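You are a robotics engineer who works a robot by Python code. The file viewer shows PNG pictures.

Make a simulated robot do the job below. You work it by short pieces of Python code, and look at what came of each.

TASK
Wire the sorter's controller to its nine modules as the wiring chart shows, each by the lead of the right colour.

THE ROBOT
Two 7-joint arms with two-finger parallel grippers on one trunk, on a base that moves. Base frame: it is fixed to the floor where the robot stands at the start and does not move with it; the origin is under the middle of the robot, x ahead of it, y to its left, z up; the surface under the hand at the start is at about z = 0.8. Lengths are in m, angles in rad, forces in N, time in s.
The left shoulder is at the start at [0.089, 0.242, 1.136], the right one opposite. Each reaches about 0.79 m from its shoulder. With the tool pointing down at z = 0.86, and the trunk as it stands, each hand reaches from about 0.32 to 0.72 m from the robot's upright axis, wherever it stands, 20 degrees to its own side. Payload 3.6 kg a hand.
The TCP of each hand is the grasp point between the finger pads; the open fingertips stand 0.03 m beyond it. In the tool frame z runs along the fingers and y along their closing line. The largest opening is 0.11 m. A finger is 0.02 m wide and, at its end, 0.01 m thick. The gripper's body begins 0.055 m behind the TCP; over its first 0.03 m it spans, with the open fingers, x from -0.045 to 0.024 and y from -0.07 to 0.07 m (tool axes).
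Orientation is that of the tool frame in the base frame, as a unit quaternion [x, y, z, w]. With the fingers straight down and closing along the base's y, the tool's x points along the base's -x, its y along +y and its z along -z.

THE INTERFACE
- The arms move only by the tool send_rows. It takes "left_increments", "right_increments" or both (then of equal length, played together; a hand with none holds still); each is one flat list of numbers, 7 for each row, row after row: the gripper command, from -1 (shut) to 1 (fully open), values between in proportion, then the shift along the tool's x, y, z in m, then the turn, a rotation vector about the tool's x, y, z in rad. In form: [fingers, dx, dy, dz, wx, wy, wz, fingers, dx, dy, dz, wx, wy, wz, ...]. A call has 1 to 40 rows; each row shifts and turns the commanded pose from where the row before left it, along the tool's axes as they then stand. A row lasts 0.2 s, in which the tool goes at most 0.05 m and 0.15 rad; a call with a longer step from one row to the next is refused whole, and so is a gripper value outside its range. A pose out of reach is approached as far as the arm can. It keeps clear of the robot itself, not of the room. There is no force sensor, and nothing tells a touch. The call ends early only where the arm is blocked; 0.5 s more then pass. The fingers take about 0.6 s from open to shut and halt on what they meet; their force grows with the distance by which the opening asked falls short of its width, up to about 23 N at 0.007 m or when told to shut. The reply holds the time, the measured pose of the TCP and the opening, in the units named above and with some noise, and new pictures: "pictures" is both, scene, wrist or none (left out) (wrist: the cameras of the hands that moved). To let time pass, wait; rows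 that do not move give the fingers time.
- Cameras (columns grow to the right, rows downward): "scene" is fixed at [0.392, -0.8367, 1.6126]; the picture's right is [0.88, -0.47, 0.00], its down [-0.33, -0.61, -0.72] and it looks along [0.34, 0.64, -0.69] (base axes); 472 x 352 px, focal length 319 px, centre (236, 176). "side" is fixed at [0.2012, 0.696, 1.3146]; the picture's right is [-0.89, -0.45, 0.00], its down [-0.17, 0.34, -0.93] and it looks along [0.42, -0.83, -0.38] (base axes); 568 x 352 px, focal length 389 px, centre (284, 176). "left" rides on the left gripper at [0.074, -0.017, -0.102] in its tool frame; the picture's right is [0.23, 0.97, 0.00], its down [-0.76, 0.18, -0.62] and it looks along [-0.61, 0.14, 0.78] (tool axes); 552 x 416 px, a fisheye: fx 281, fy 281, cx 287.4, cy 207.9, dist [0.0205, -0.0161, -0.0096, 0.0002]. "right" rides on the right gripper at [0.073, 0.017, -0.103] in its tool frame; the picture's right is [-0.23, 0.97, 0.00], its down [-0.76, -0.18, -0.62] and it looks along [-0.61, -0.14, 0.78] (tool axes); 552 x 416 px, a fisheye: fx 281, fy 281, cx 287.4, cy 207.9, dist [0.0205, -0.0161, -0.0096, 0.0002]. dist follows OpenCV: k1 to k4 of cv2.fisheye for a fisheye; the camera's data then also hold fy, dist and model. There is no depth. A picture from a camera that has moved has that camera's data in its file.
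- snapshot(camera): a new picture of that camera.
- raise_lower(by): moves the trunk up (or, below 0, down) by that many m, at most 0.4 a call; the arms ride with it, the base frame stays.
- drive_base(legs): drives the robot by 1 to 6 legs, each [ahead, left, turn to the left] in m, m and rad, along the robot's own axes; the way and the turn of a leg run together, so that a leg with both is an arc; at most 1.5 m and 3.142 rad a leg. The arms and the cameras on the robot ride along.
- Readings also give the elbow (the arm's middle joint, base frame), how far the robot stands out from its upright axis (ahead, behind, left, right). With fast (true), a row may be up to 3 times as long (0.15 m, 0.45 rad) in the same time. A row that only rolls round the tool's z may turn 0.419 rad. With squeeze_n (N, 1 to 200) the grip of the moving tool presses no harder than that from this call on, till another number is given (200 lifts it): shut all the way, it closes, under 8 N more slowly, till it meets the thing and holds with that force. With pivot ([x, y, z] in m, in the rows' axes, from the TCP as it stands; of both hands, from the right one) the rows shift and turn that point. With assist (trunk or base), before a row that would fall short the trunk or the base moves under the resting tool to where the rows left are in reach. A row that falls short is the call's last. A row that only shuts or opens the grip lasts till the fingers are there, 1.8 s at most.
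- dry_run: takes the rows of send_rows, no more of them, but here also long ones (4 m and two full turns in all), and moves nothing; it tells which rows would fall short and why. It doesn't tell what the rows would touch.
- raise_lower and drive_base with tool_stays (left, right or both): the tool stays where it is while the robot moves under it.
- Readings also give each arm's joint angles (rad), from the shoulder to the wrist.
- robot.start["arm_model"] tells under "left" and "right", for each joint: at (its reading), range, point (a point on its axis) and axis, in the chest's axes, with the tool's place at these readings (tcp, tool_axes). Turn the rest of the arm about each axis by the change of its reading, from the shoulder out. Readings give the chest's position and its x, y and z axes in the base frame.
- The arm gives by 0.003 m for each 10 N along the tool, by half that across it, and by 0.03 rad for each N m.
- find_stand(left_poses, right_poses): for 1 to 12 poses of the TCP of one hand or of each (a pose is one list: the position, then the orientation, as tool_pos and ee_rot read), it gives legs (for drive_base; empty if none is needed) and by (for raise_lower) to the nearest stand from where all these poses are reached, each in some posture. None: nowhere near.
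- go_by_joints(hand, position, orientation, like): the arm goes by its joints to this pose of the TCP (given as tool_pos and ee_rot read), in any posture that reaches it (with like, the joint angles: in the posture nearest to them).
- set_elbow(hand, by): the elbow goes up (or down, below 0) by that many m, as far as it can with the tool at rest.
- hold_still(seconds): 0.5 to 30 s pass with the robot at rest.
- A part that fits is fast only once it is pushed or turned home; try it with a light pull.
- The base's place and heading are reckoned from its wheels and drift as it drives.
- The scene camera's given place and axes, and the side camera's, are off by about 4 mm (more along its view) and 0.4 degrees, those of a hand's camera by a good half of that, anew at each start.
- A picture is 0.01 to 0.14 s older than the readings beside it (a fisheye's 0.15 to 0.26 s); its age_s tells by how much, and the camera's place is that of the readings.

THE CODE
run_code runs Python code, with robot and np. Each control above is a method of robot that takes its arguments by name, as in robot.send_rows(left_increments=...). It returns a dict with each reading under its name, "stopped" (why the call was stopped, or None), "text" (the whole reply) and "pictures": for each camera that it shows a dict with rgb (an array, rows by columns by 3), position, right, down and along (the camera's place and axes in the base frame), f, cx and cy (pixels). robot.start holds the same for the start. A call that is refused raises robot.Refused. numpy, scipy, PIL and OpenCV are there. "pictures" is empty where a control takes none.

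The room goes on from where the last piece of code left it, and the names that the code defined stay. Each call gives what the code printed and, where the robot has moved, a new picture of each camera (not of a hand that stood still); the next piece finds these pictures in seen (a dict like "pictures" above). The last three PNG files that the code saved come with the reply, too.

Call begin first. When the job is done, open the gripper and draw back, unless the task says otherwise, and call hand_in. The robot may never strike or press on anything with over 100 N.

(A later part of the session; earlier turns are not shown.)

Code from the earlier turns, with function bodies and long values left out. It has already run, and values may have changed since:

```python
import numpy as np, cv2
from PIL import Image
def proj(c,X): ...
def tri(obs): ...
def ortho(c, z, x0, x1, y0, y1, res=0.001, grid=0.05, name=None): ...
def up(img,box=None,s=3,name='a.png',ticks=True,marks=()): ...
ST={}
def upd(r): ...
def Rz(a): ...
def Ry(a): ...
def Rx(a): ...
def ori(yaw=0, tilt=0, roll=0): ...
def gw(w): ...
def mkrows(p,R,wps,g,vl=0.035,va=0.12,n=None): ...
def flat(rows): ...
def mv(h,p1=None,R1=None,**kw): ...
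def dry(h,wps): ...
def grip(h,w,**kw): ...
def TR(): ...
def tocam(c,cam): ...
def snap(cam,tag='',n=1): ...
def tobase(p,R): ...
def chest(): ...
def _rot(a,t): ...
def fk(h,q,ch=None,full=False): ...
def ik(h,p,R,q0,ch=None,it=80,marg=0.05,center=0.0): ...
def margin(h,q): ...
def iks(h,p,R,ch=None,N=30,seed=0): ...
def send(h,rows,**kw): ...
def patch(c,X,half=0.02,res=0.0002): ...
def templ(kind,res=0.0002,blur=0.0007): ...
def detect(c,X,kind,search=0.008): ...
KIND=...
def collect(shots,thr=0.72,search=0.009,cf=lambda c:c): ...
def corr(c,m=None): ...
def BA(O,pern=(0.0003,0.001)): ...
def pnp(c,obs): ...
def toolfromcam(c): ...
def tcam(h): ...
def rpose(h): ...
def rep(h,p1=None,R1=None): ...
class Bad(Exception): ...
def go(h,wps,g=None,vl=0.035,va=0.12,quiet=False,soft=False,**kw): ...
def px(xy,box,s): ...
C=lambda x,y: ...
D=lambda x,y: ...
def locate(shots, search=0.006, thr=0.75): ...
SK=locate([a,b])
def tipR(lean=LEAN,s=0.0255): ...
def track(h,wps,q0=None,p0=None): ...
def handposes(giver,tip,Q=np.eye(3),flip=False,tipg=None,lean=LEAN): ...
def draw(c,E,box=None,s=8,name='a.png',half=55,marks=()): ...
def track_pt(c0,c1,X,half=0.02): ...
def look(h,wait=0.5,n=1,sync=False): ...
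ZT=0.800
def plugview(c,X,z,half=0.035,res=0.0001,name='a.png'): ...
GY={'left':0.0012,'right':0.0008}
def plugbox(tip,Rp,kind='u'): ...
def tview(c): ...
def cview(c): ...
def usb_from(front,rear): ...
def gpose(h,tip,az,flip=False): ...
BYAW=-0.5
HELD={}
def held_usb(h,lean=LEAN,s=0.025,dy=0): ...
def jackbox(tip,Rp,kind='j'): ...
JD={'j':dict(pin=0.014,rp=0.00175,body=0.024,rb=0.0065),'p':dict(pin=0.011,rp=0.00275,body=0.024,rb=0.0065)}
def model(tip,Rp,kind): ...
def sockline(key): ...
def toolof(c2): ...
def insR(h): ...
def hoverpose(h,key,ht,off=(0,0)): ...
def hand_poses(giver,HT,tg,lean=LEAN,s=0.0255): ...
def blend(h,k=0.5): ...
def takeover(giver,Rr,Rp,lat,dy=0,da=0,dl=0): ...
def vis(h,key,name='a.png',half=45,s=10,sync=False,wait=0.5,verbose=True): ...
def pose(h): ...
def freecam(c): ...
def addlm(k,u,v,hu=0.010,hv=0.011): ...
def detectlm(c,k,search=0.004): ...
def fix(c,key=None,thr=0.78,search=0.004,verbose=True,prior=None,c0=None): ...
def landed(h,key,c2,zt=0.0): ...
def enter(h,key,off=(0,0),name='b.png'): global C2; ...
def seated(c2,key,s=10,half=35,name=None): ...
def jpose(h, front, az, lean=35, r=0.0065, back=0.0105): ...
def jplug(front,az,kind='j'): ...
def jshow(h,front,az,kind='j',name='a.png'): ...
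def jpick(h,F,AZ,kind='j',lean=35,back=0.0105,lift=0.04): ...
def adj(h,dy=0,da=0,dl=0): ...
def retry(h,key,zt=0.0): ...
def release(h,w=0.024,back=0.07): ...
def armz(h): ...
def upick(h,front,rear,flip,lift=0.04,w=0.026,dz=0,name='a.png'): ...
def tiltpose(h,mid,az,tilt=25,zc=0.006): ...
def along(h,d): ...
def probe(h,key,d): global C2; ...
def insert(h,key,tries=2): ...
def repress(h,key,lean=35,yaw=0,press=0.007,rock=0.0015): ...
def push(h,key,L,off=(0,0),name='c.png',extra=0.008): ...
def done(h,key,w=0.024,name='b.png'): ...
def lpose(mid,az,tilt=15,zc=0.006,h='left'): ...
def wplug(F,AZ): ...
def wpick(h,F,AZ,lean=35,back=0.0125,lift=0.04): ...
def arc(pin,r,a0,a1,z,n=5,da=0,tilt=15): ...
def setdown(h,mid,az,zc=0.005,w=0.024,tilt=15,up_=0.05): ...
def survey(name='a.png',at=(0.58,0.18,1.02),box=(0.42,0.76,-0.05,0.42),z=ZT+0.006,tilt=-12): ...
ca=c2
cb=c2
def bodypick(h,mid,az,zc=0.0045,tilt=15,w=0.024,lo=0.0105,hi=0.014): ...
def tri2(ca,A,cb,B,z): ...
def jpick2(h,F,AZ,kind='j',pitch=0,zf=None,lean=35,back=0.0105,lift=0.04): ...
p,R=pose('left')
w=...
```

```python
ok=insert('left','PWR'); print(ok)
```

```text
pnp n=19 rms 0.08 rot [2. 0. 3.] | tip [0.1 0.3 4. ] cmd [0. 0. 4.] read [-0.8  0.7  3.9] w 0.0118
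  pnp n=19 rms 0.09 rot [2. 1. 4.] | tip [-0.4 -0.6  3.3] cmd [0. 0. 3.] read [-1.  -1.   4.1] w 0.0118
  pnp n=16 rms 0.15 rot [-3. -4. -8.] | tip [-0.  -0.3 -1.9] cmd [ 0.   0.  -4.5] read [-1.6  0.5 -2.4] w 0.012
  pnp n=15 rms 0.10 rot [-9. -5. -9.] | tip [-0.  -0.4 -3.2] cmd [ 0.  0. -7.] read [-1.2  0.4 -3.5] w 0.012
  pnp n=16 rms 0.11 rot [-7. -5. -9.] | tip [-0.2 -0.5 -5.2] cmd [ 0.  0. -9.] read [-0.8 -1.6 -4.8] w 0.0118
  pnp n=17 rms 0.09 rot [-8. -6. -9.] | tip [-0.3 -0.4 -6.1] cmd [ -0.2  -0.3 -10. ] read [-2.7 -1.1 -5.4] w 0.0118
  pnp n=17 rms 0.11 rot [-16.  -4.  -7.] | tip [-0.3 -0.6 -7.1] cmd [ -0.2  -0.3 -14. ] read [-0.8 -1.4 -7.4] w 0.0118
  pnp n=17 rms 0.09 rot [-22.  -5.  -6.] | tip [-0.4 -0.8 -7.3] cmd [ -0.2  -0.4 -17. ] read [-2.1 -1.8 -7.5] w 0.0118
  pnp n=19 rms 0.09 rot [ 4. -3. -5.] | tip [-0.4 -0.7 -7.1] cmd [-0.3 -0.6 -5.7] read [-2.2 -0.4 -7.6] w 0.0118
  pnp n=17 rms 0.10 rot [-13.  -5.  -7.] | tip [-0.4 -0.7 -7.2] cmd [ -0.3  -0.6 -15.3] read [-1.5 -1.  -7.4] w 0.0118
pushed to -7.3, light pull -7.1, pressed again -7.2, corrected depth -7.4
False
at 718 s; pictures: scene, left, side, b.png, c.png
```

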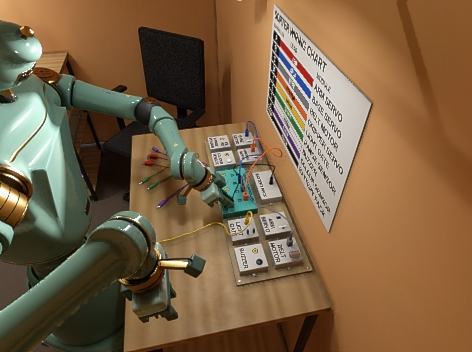

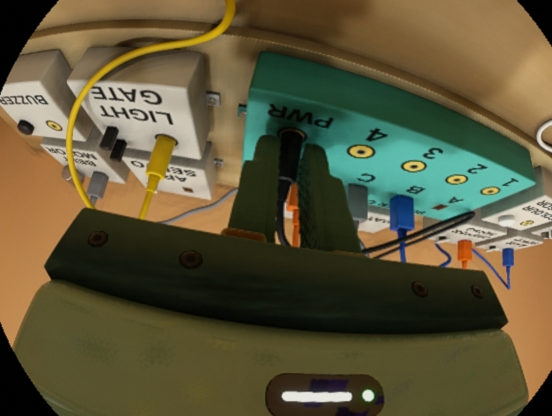

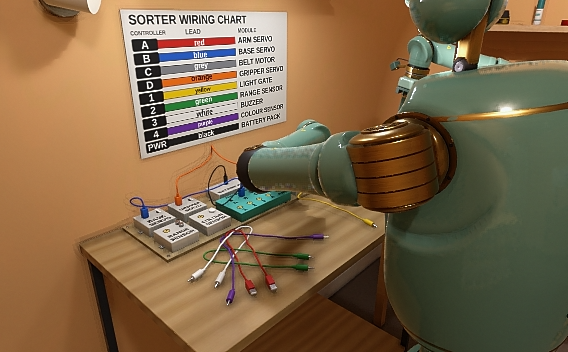

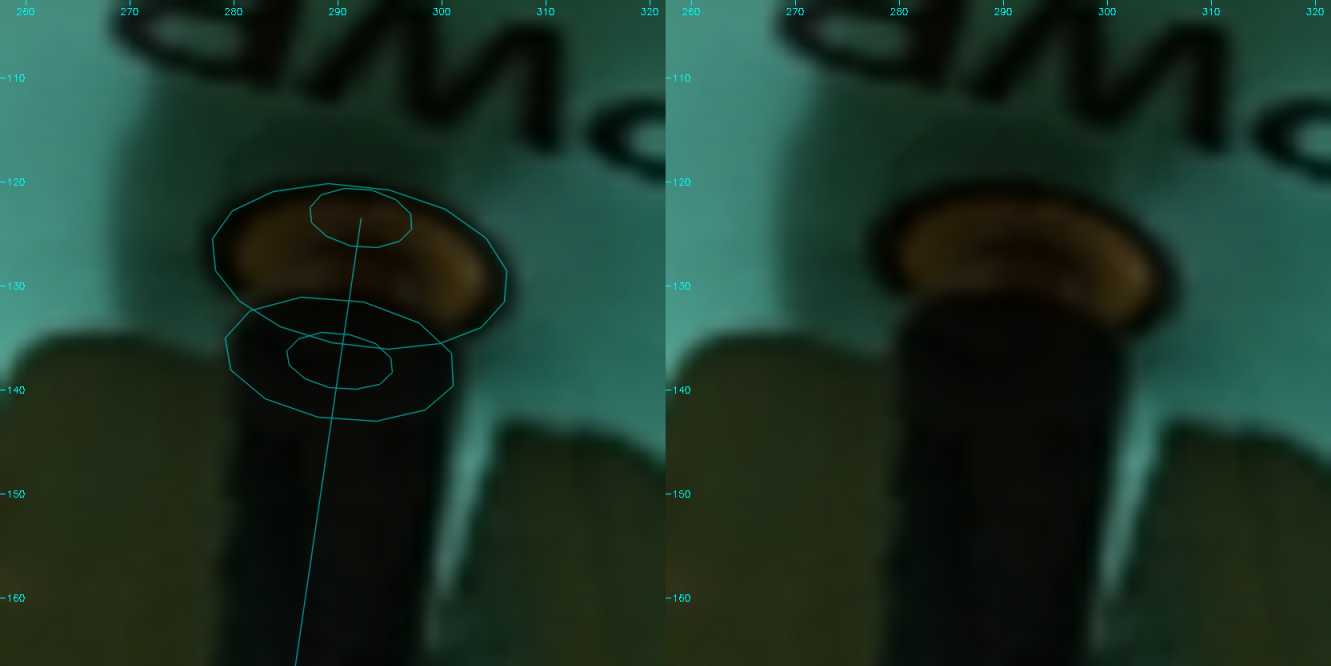

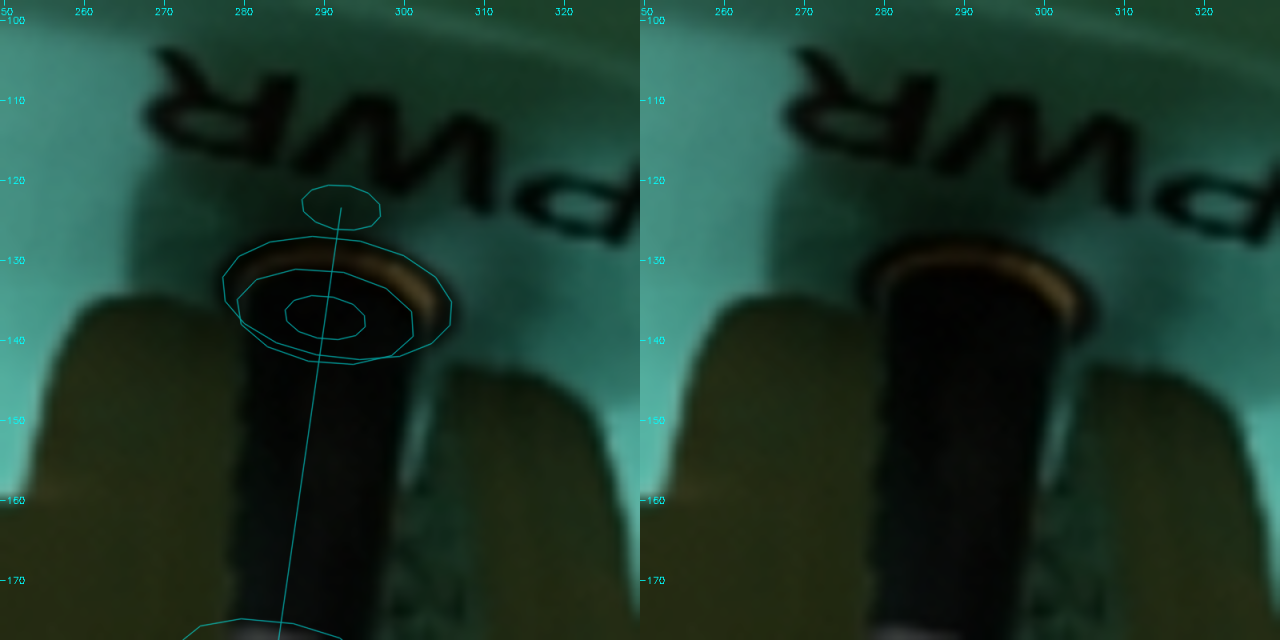

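```python
grip('left',0.02)
d,c2=vis('left','PWR','a.png',half=45,s=10,sync=True)
seated(c2,'PWR',s=10,half=45,name='b.png')
```

```text
pnp n=18 rms 0.10 rot [ 1. -3. -5.] | tip [ 0.2  0.7 -6.9] cmd [-0.3 -0.6 -7.8] read [-0.9 -0.1 -7.1] w 0.0198
at 719 s; pictures: scene, left, side, a.png, b.png
```

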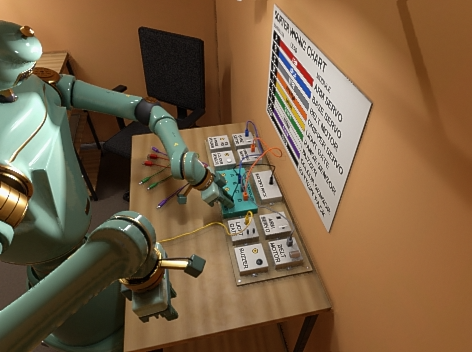

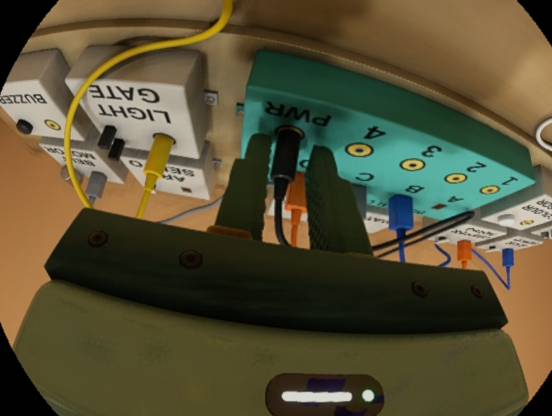

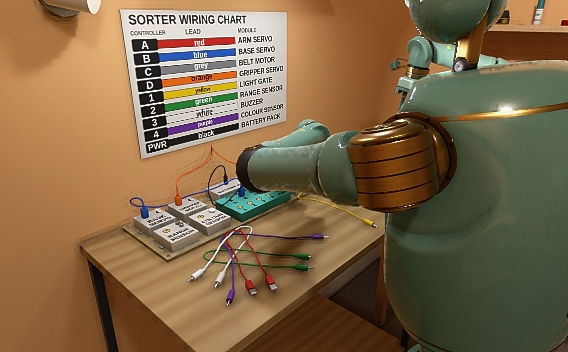

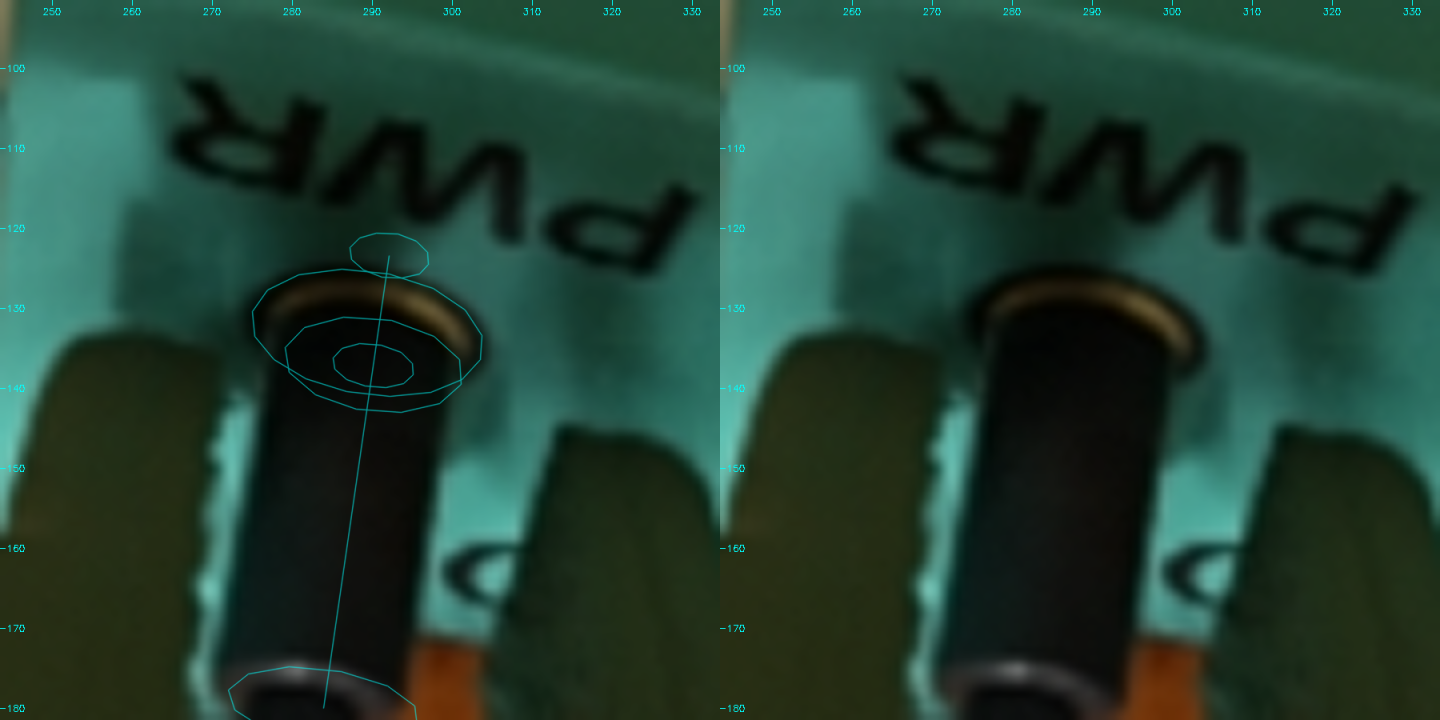

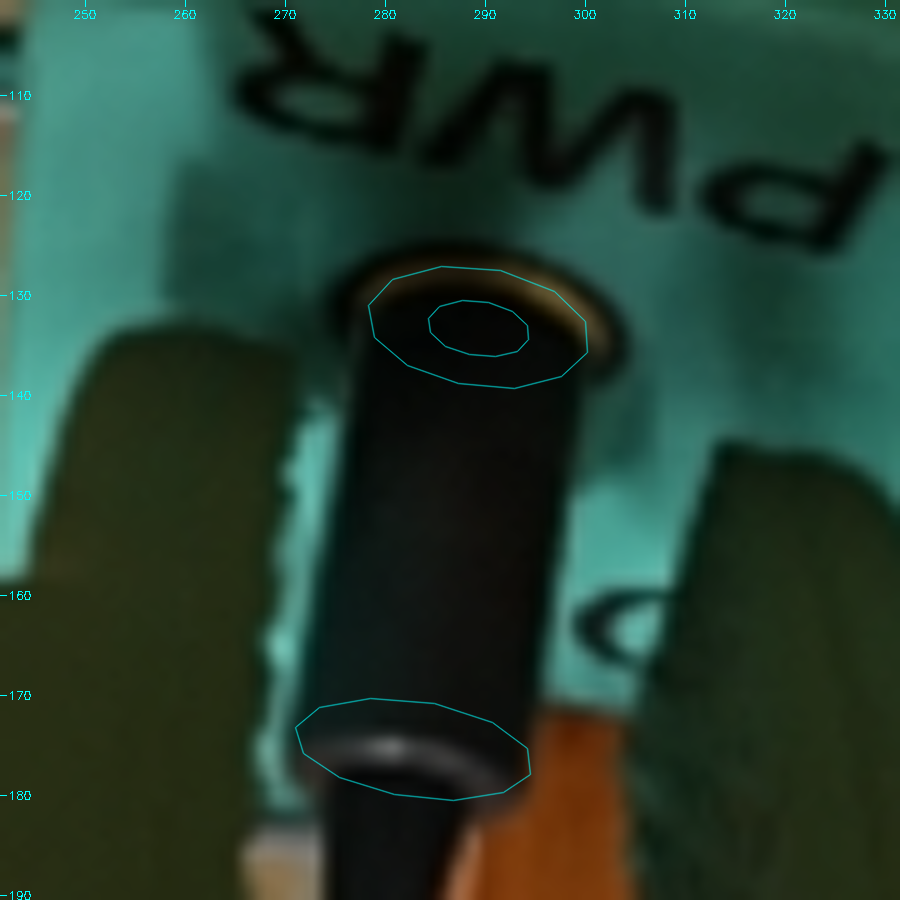

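```python
go('left',[hoverpose('left','PWR',-0.0073,(0,-0.0003))],vl=0.002,quiet=True); vis('left','PWR',None,sync=True)
grip('left',0); d0,c2=vis('left','PWR',None,sync=True)
z0=d0[2]
for dz,o in((0.005,(0,0)),(0.008,(0,0)),(0.008,(0.002,0)),(0.008,(-0.002,0)),(0.008,(0,0.0015)),(0.008,(0,-0.0015)),(0.011,(0,0))):
    go('left',[hoverpose('left','PWR',z0-dz,(d0[0]+o[0],d0[1]+o[1]))],vl=0.0015,quiet=True); d,c2=vis('left','PWR',None)
go('left',[hoverpose('left','PWR',d[2]-0.0005,(d[0],d[1]))],vl=0.002,quiet=True); d,c2=vis('left','PWR','a.png',half=40,s=10)
```

```text
pnp n=19 rms 0.08 rot [-0. -4. -5.] | tip [ 0.5 -0.5 -7.4] cmd [ 0.  -0.3 -7.3] read [ 0.5 -0.9 -8. ] w 0.0198
  pnp n=19 rms 0.08 rot [0. 1. 4.] | tip [ 0.2 -0.  -7.7] cmd [ 0.5 -0.5 -7.4] read [-1.3 -0.4 -7.8] w 0.0118
  pnp n=17 rms 0.11 rot [-11.  -2.  -1.] | tip [ 0.3 -0.3 -7.8] cmd [  0.2  -0.  -12.7] read [-1.1  0.1 -8.4] w 0.0118
  pnp n=17 rms 0.11 rot [-19.  -1.   0.] | tip [ 0.3 -0.5 -8. ] cmd [  0.2  -0.  -15.7] read [-1.1 -1.  -7.7] w 0.0118
  pnp n=19 rms 0.12 rot [-16.  -2.   0.] | tip [ 0.3 -0.5 -8. ] cmd [  2.2  -0.  -15.7] read [-1.4 -0.8 -8.1] w 0.0118
  pnp n=12 rms 0.08 rot [-16.  -5.  -3.] | tip [ 0.2 -0.5 -8.1] cmd [ -1.8  -0.  -15.7] read [-1.2  0.3 -8.6] w 0.0118
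  pnp n=16 rms 0.10 rot [-21.  -7.  -5.] | tip [ 0.2 -0.5 -8.1] cmd [  0.2   1.5 -15.7] read [-1.2 -1.3 -8.2] w 0.0118
  pnp n=18 rms 0.16 rot [-19.  -0.   2.] | tip [ 0.2 -0.5 -8. ] cmd [  0.2  -1.5 -15.7] read [-1.  -1.6 -7.4] w 0.0118
  pnp n=17 rms 0.10 rot [-23.  -3.  -2.] | tip [ 0.2 -0.6 -8.1] cmd [  0.2  -0.  -18.7] read [-1.3 -1.3 -7.1] w 0.0118
  pnp n=19 rms 0.10 rot [-6.  0.  3.] | tip [ 0.2 -0.5 -8. ] cmd [ 0.2 -0.6 -8.6] read [-0.8 -0.6 -6.9] w 0.0118
at 732 s; pictures: scene, left, side, a.png
```

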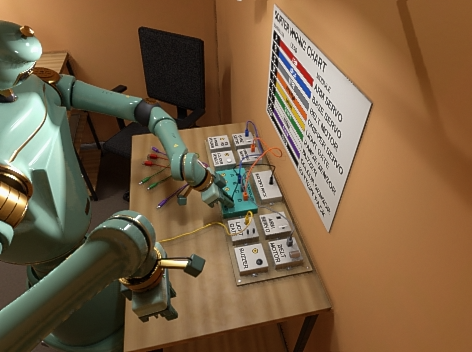

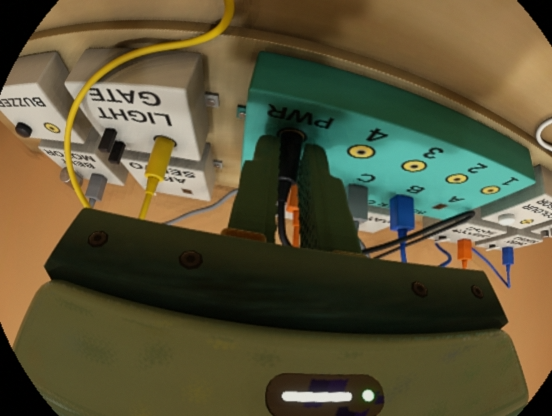

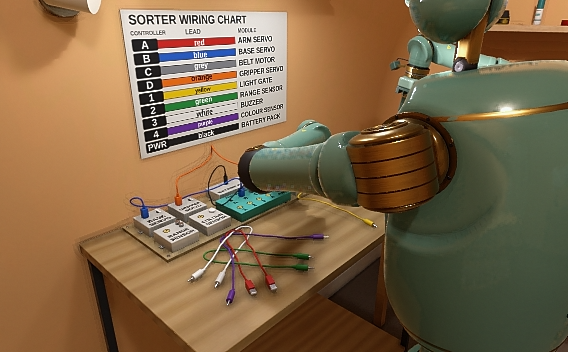

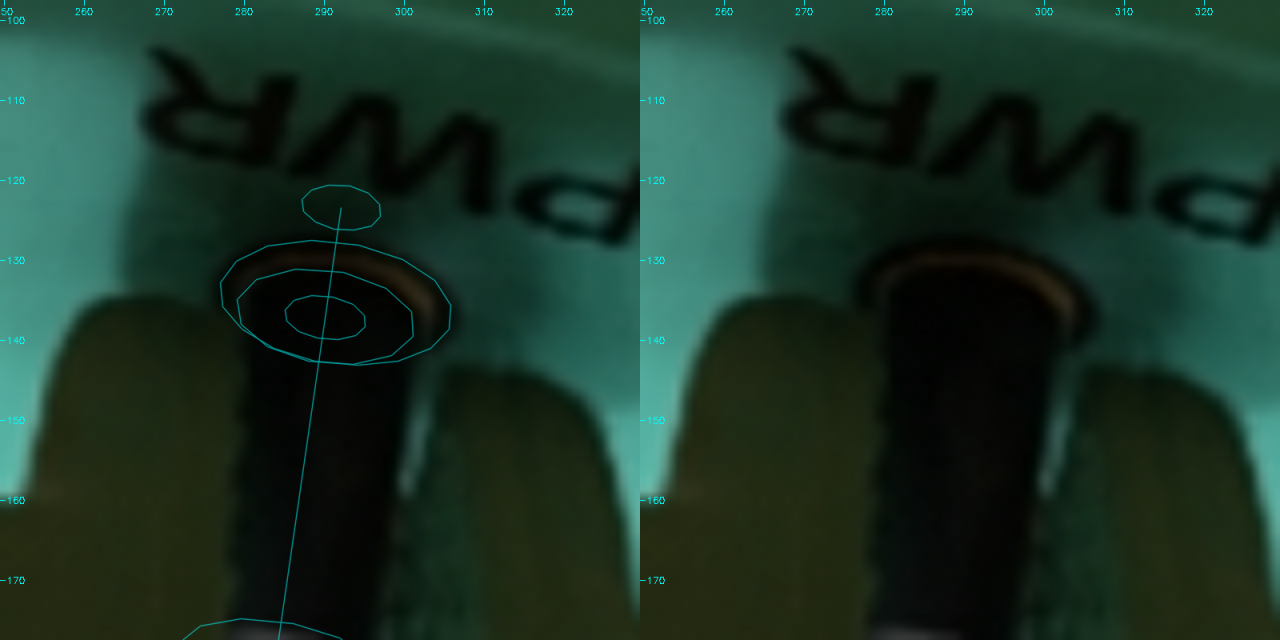

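```python
c2=done('left','PWR',w=0.022)
seated(c2,'light',name='c.png')
```

```text
pnp n=13 rms 0.06 rot [-0. -1. -4.] |
at 735 s; pictures: scene, left, side, b.png, c.png
```

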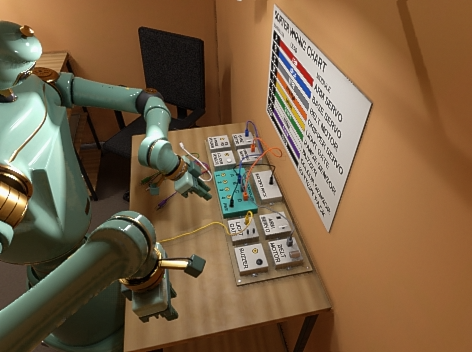

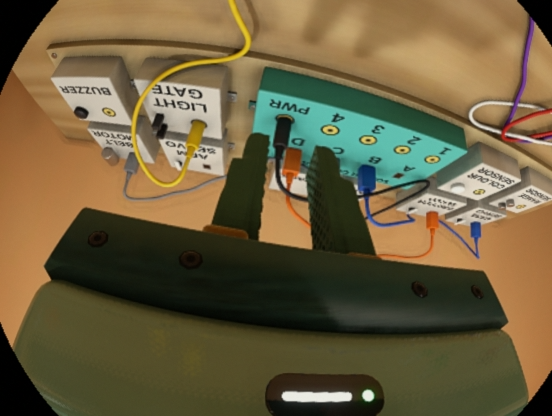

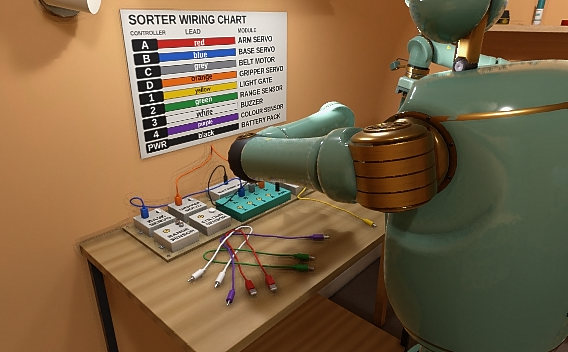

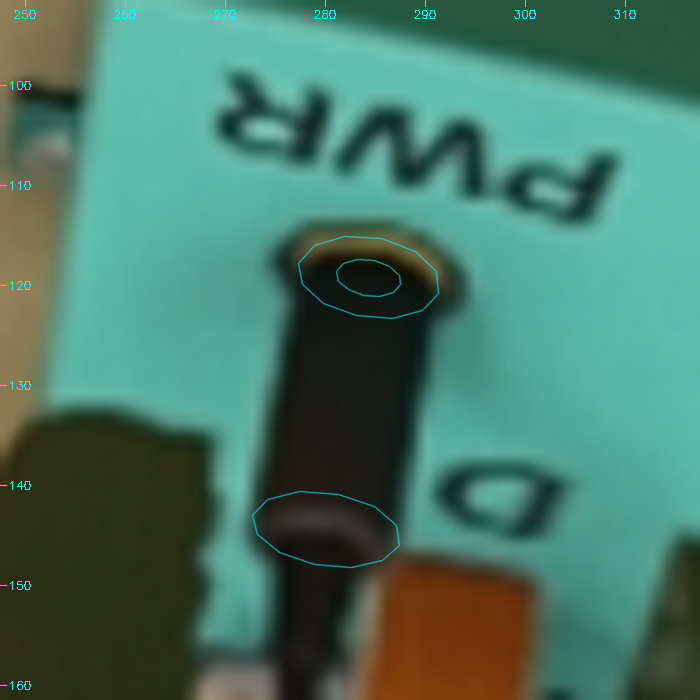

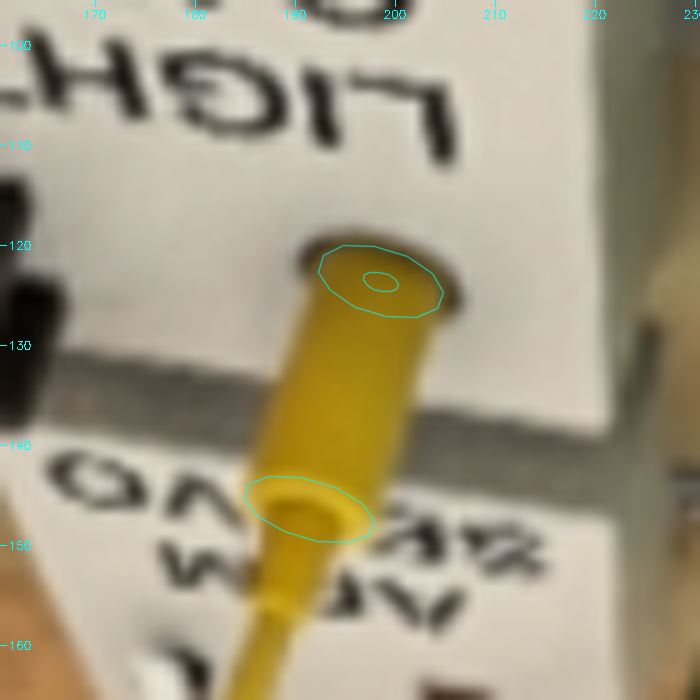

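```python
A_=seated(ca,'battery',s=16,half=22); B_=seated(cb,'battery',s=16,half=22)
Image.fromarray(np.hstack([A_,B_])).save('a.png'); print(SK['battery'],SK['PWR'],SK['light'],SK['4'])
```

```text
[0.8883 0.0265 0.8386] [ 0.735  -0.044   0.8385] [ 0.7674 -0.1214  0.8384] [ 0.7353 -0.004   0.8385]
at 735 s; pictures: a.png
```

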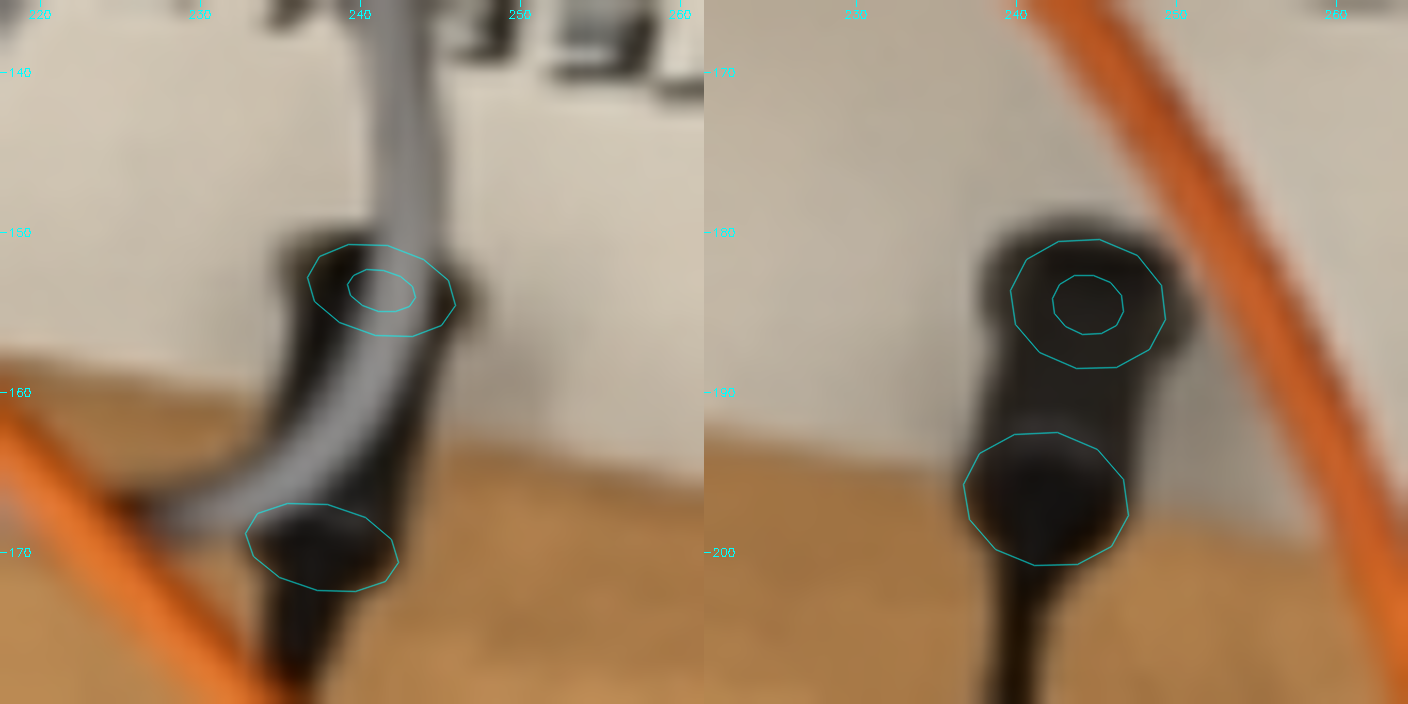

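```python
p,R=pose('left'); go('left',[(p+[0,0,0.03],R)],quiet=True); grip('left',0.11)
ims=[];CS=[]
for P_,yaw in(((0.72,0.07,0.965),-8),((0.73,0.12,0.975),-25),((0.72,-0.02,0.975),10)):
    go('left',[(np.array(P_),ori(yaw,35))],quiet=True); c=look('left',n=4); c2,ob=fix(c); CS.append(c2)
    ims.append(np.vstack([seated(c2,'battery',s=12,half=20),seated(c2,'PWR',s=12,half=20)]))
Image.fromarray(np.hstack(ims)).save('a.png')
```

```text
pnp n=13 rms 0.06 rot [-1.  4. -1.] |  pnp n=14 rms 0.07 rot [-6. -1.  4.] |  pnp n=14 rms 0.08 rot [-2. -3.  5.] |Traceback (most recent call last):
  File "code129", line 7, in <module>
    Image.fromarray(np.hstack(ims)).save('a.png')
                    ~~~~~~~~~^^^^^
ValueError: all the input array dimensions except for the concatenation axis must match exactly, but along dimension 0, the array at index 0 has size 960 and the array at index 2 has size 924
at 742 s; pictures: scene, left, side
```

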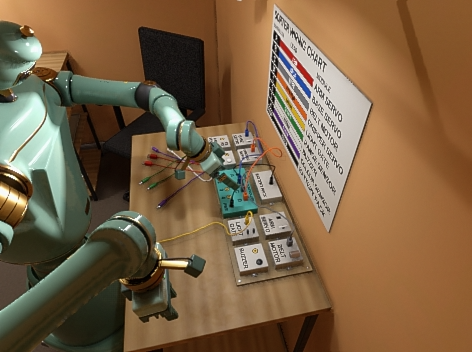

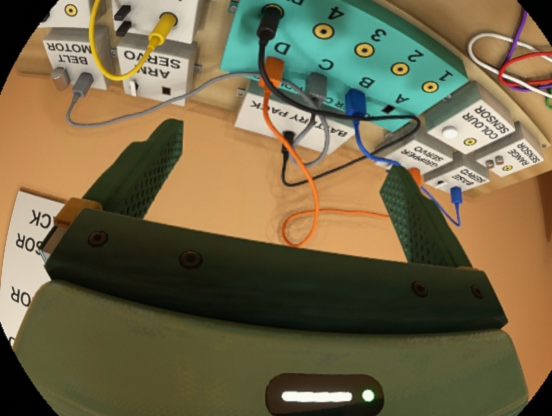

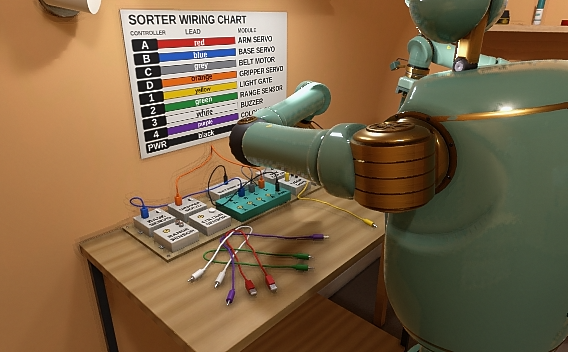

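```python
def elev(c2,key,res=0.0001,gam=0.7,lines=True):
    X=SK[key]; d=X-c2['position']; d[2]=0; d/=np.linalg.norm(d); rgt=np.array([d[1],-d[0],0])
    xs=np.arange(-0.014,0.014,res); zs=np.arange(0.040,-0.010,-res); XX,ZZ=np.meshgrid(xs,zs)
    W=X+XX[...,None]*rgt+ZZ[...,None]*np.array([0,0,1.]); uv=proj(c2,W).astype(np.float32)
    im=cv2.remap(c2['rgb'].astype(np.float32),uv[...,0],uv[...,1],cv2.INTER_CUBIC); im=(255*(np.clip(im,0,255)/255)**gam).astype(np.uint8).copy()
    if lines:
        k=KIND[key]; L=0.012 if k=='u' else JD[k]['pin']; Rp=Rz(BYAW)@np.array([[0,0,-1.],[1,0,0],[0,-1,0]]).T
        for e in model(X-[0,0,L],Rp,k):
            if min(e[0][2],e[1][2])<X[2]-1e-4: continue
            q=[]
            for P_ in e:
                r=P_-c2['position']; t=((X-c2['position'])@d)/(r@d); Q=c2['position']+t*r-X; q.append((int(round((Q@rgt+0.014)/res)),int(round((0.040-Q[2])/res))))
            cv2.line(im,q[0],q[1],(0,255,255),1,cv2.LINE_AA)
    v=X-c2['position']; cv2.putText(im,'%s %.0fdeg %.2fm'%(key,np.degrees(np.arctan2(-v[2],np.hypot(v[0],v[1]))),np.linalg.norm(v)),(3,14),0,0.45,(255,0,255),1)
    return im
Image.fromarray(np.vstack([np.hstack([elev(c_,k,lines=l) for c_ in CS for l in(1,0)]) for k in('battery','PWR')])).save('a.png')
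```

```text
at 742 s; pictures: a.png
```

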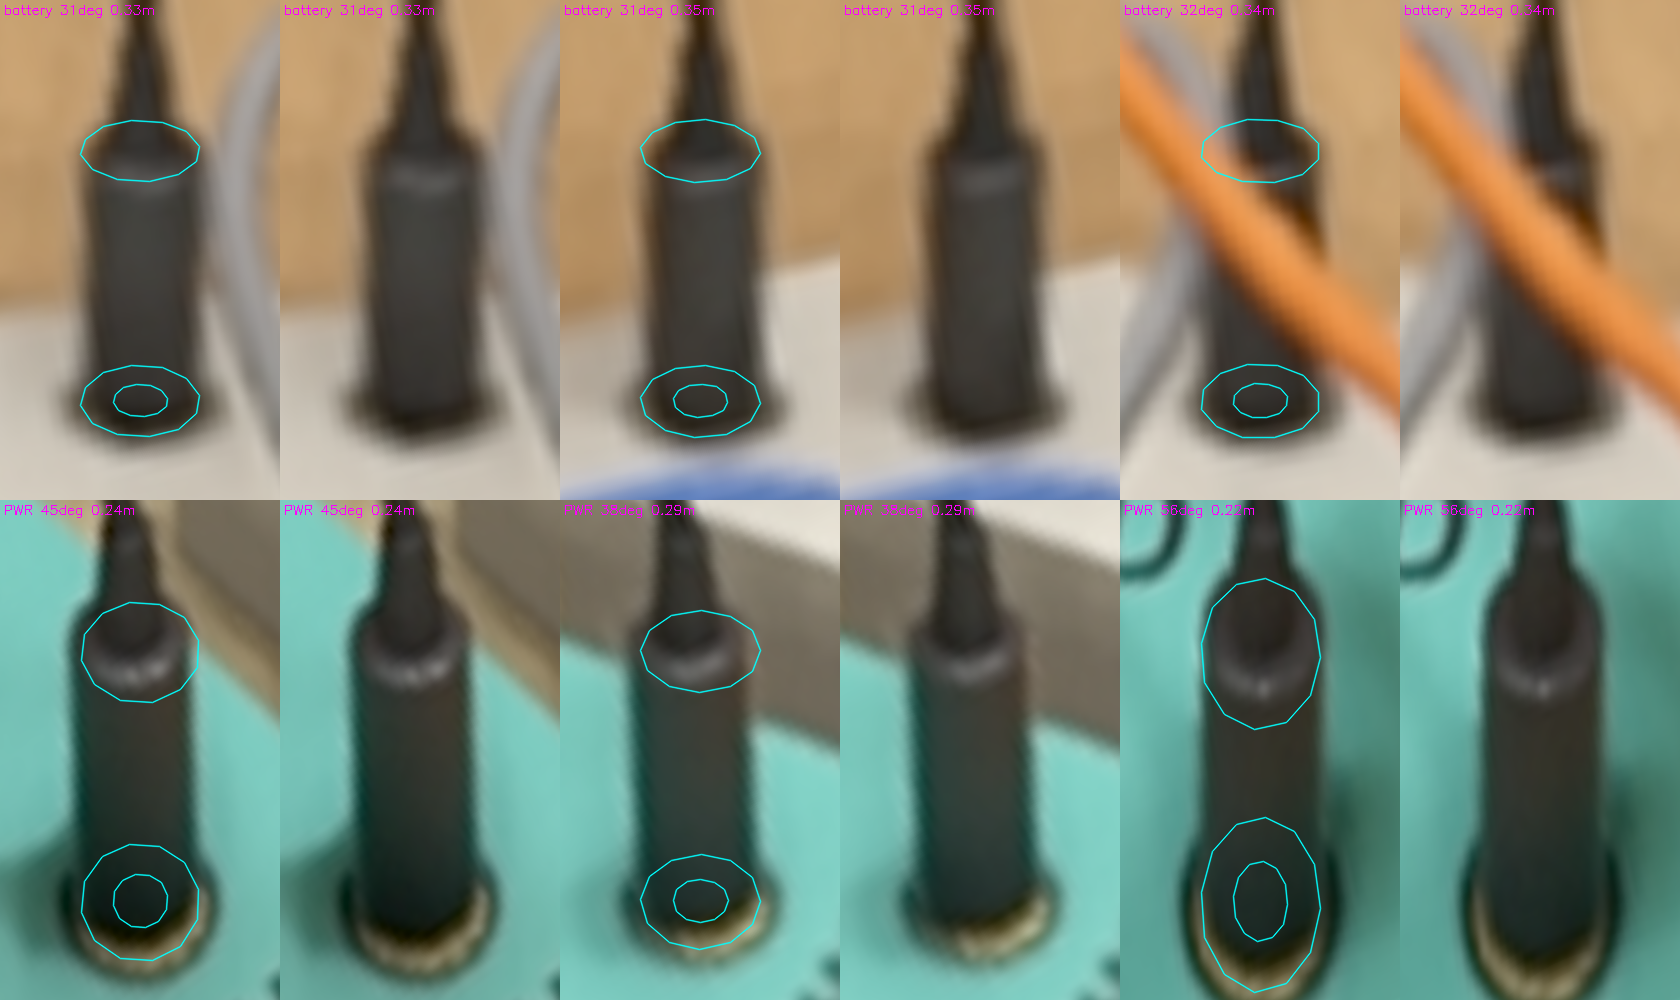

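```python
def viewpose(key,yaw,dist=0.10,z=0.11,tilt=35):
    d=np.array([np.cos(np.radians(yaw)),np.sin(np.radians(yaw)),0]); return SK[key]-dist*d+[0,0,z],ori(yaw,tilt)
wl=[(np.array([0.70,0.05,1.0]),ori(-40,35)),viewpose('PWR',-80,0.10,0.115)]
print(dry('left',wl)[:300])
wl2=[(np.array([0.70,0.05,1.0]),ori(-40,35)),viewpose('PWR',-65,0.10,0.115)]
print(dry('left',wl2)[:300])
wr=[(np.array([0.62,-0.30,1.03]),ori(130,10)),viewpose('PWR',95,0.14,0.14)]
print(dry('right',wr)[:300])
```

```text
every row is in reach
every row is in reach
every row is in reach
at 742 s; pictures: scene, side
```

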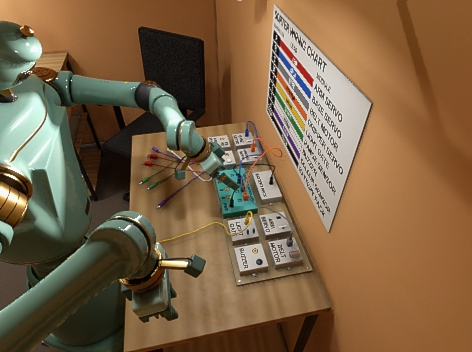

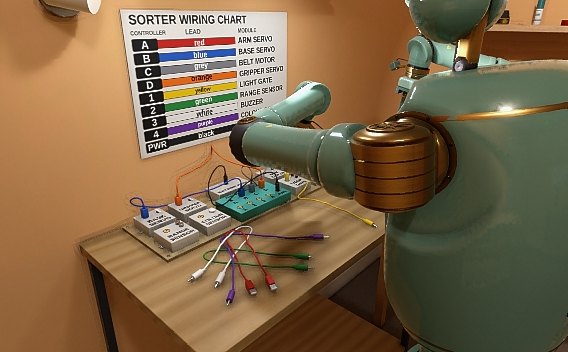

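```python
go('left',wl,quiet=True); c=look('left',n=4); cl,ob=fix(c)
go('left',[(np.array([0.66,0.16,1.02]),ori(-40,25)),(np.array([0.56,0.27,1.0]),ori(-30,0))],quiet=True)
grip('right',0.11); go('right',wr); blend('right',1.0); c=look('right',n=4); cr_,ob=fix(c)
Image.fromarray(np.vstack([np.hstack([elev(c_,k,lines=l) for c_ in(cl,cr_,CS[0]) for l in(1,0)]) for k in('battery','PWR')])).save('a.png')
```

```text
pnp n=11 rms 0.05 rot [-4.  2.  1.] |right p=[ 0.7462 -0.1806  0.979 ] w=0.1101 q=[ 1.67  0.67 -1.4   1.09 -1.64  1.74  1.34] err mm=[-1.   2.9  0.5] deg=[-0.2  0.   0. ]
  blend right [-0.4  3.2  0.4] [-4.5  2.3  0.5]
  pnp n=4 rms 0.13 rot [-1. -2.  0.] |
at 754 s; pictures: scene, right, left, side, a.png
```

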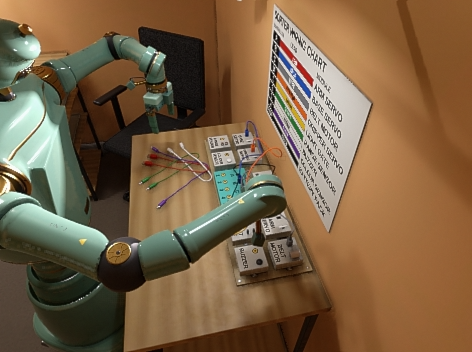

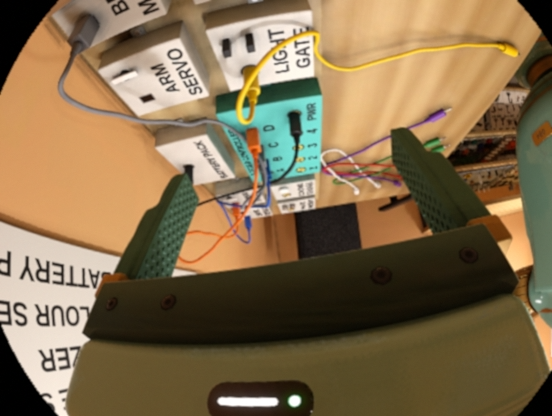

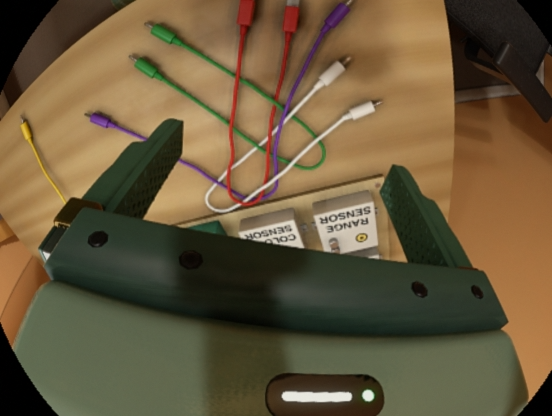

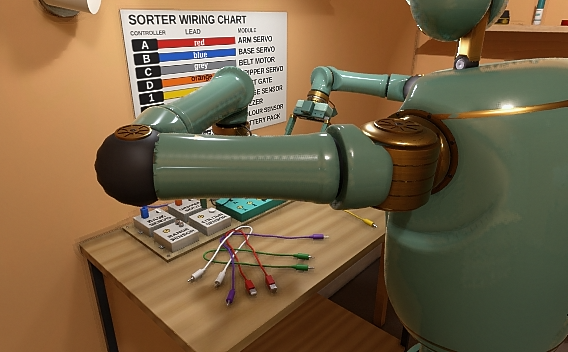

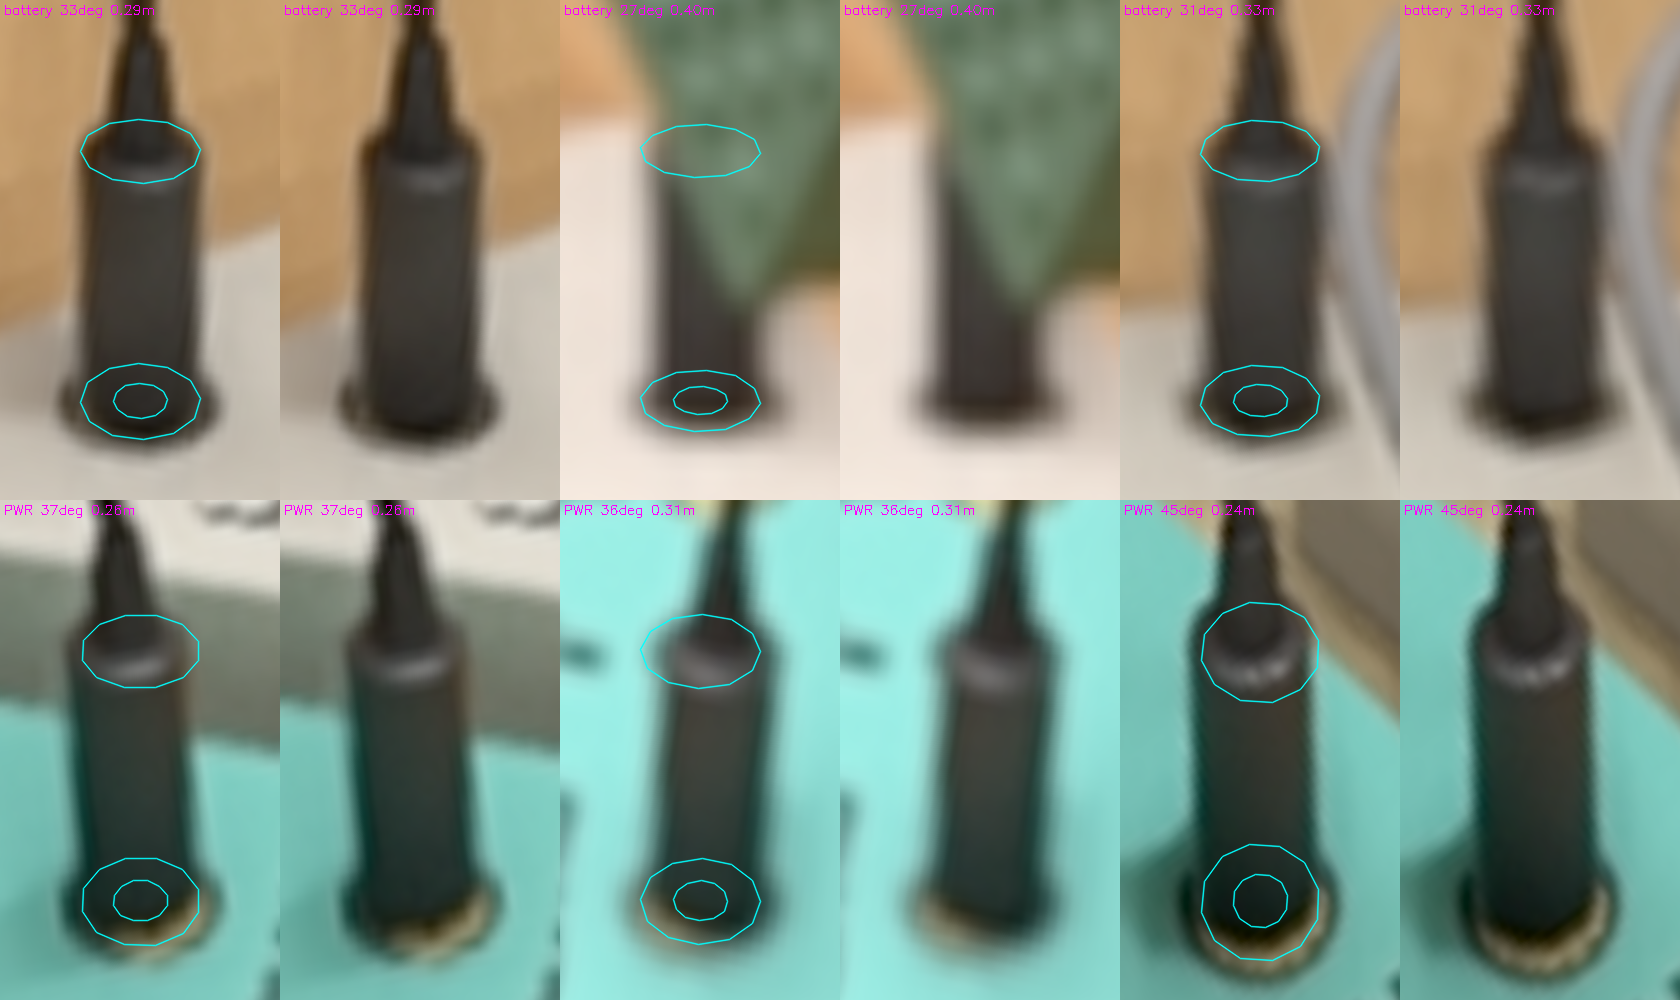

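```python
wr2=[(np.array([0.66,-0.25,1.03]),ori(60,25)),(np.array([0.58,-0.28,1.03]),ori(20,30))]
print(dry('right',wr2)[:200]); go('right',wr2)
def regrip(h,key,lean=35,yaw=0,s_body=0.0115,dz=0.0,du=0.0,w=0.022):
    k=KIND[key]; L=0.012 if k=='u' else JD[k]['pin']
    held_usb(h,lean,s=L+s_body); HELD[h]['kind']=k; HELD[h]['yaw']=yaw; adj(h,dy=-0.0007 if h=='left' else 0)
    hp=hoverpose(h,key,-L+dz,(du,0)); b=-hp[1][:,2].copy(); b[2]=0; b/=np.linalg.norm(b)
    go(h,[(hp[0]+0.06*b+[0,0,0.06],hp[1])],quiet=True); grip(h,w)
    go(h,[(hp[0]+0.03*b+[0,0,0.005],hp[1])],vl=0.015,quiet=True); vis(h,key,None,sync=True)
    go(h,[hp],vl=0.008,quiet=True); vis(h,key,None,sync=True); go(h,[hp],quiet=True)
    d,c2=vis(h,key,'a.png',half=40,s=10,sync=True); return c2
go('left',[(np.array([0.62,0.1,1.0]),ori(-5,30))],quiet=True)
c2=regrip('left','PWR',lean=35+2.5,dz=0.0008,du=0.0003)
```

```text
every row is in reach
right p=[ 0.5801 -0.2828  1.0291] w=0.1101 q=[ 0.72  1.09 -0.09  2.31 -2.57  2.14  2.84] err mm=[ 0.1 -2.8 -0.9] deg=[ 0.3 -0.5 -0.1]
  pnp n=15 rms 0.08 rot [-2.  2.  3.] | tip [-29.6  -0.3  -3.4] cmd [-29.7   0.3  -3.2] read [-31.6  -1.6  -3. ] w 0.0222
  pnp n=19 rms 0.08 rot [-2.  2.  3.] | tip [ 0.1 -0.5 -8.5] cmd [ 0.3  0.  -8.2] read [-1.8 -0.  -9. ] w 0.0222
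  pnp n=18 rms 0.09 rot [ 1.  0. -5.] | tip [ 0.5 -0.9 -8. ] cmd [ 0.3  0.  -8.2] read [-1.6 -0.8 -8.5] w 0.0222
at 766 s; pictures: scene, right, left, side, a.png
```

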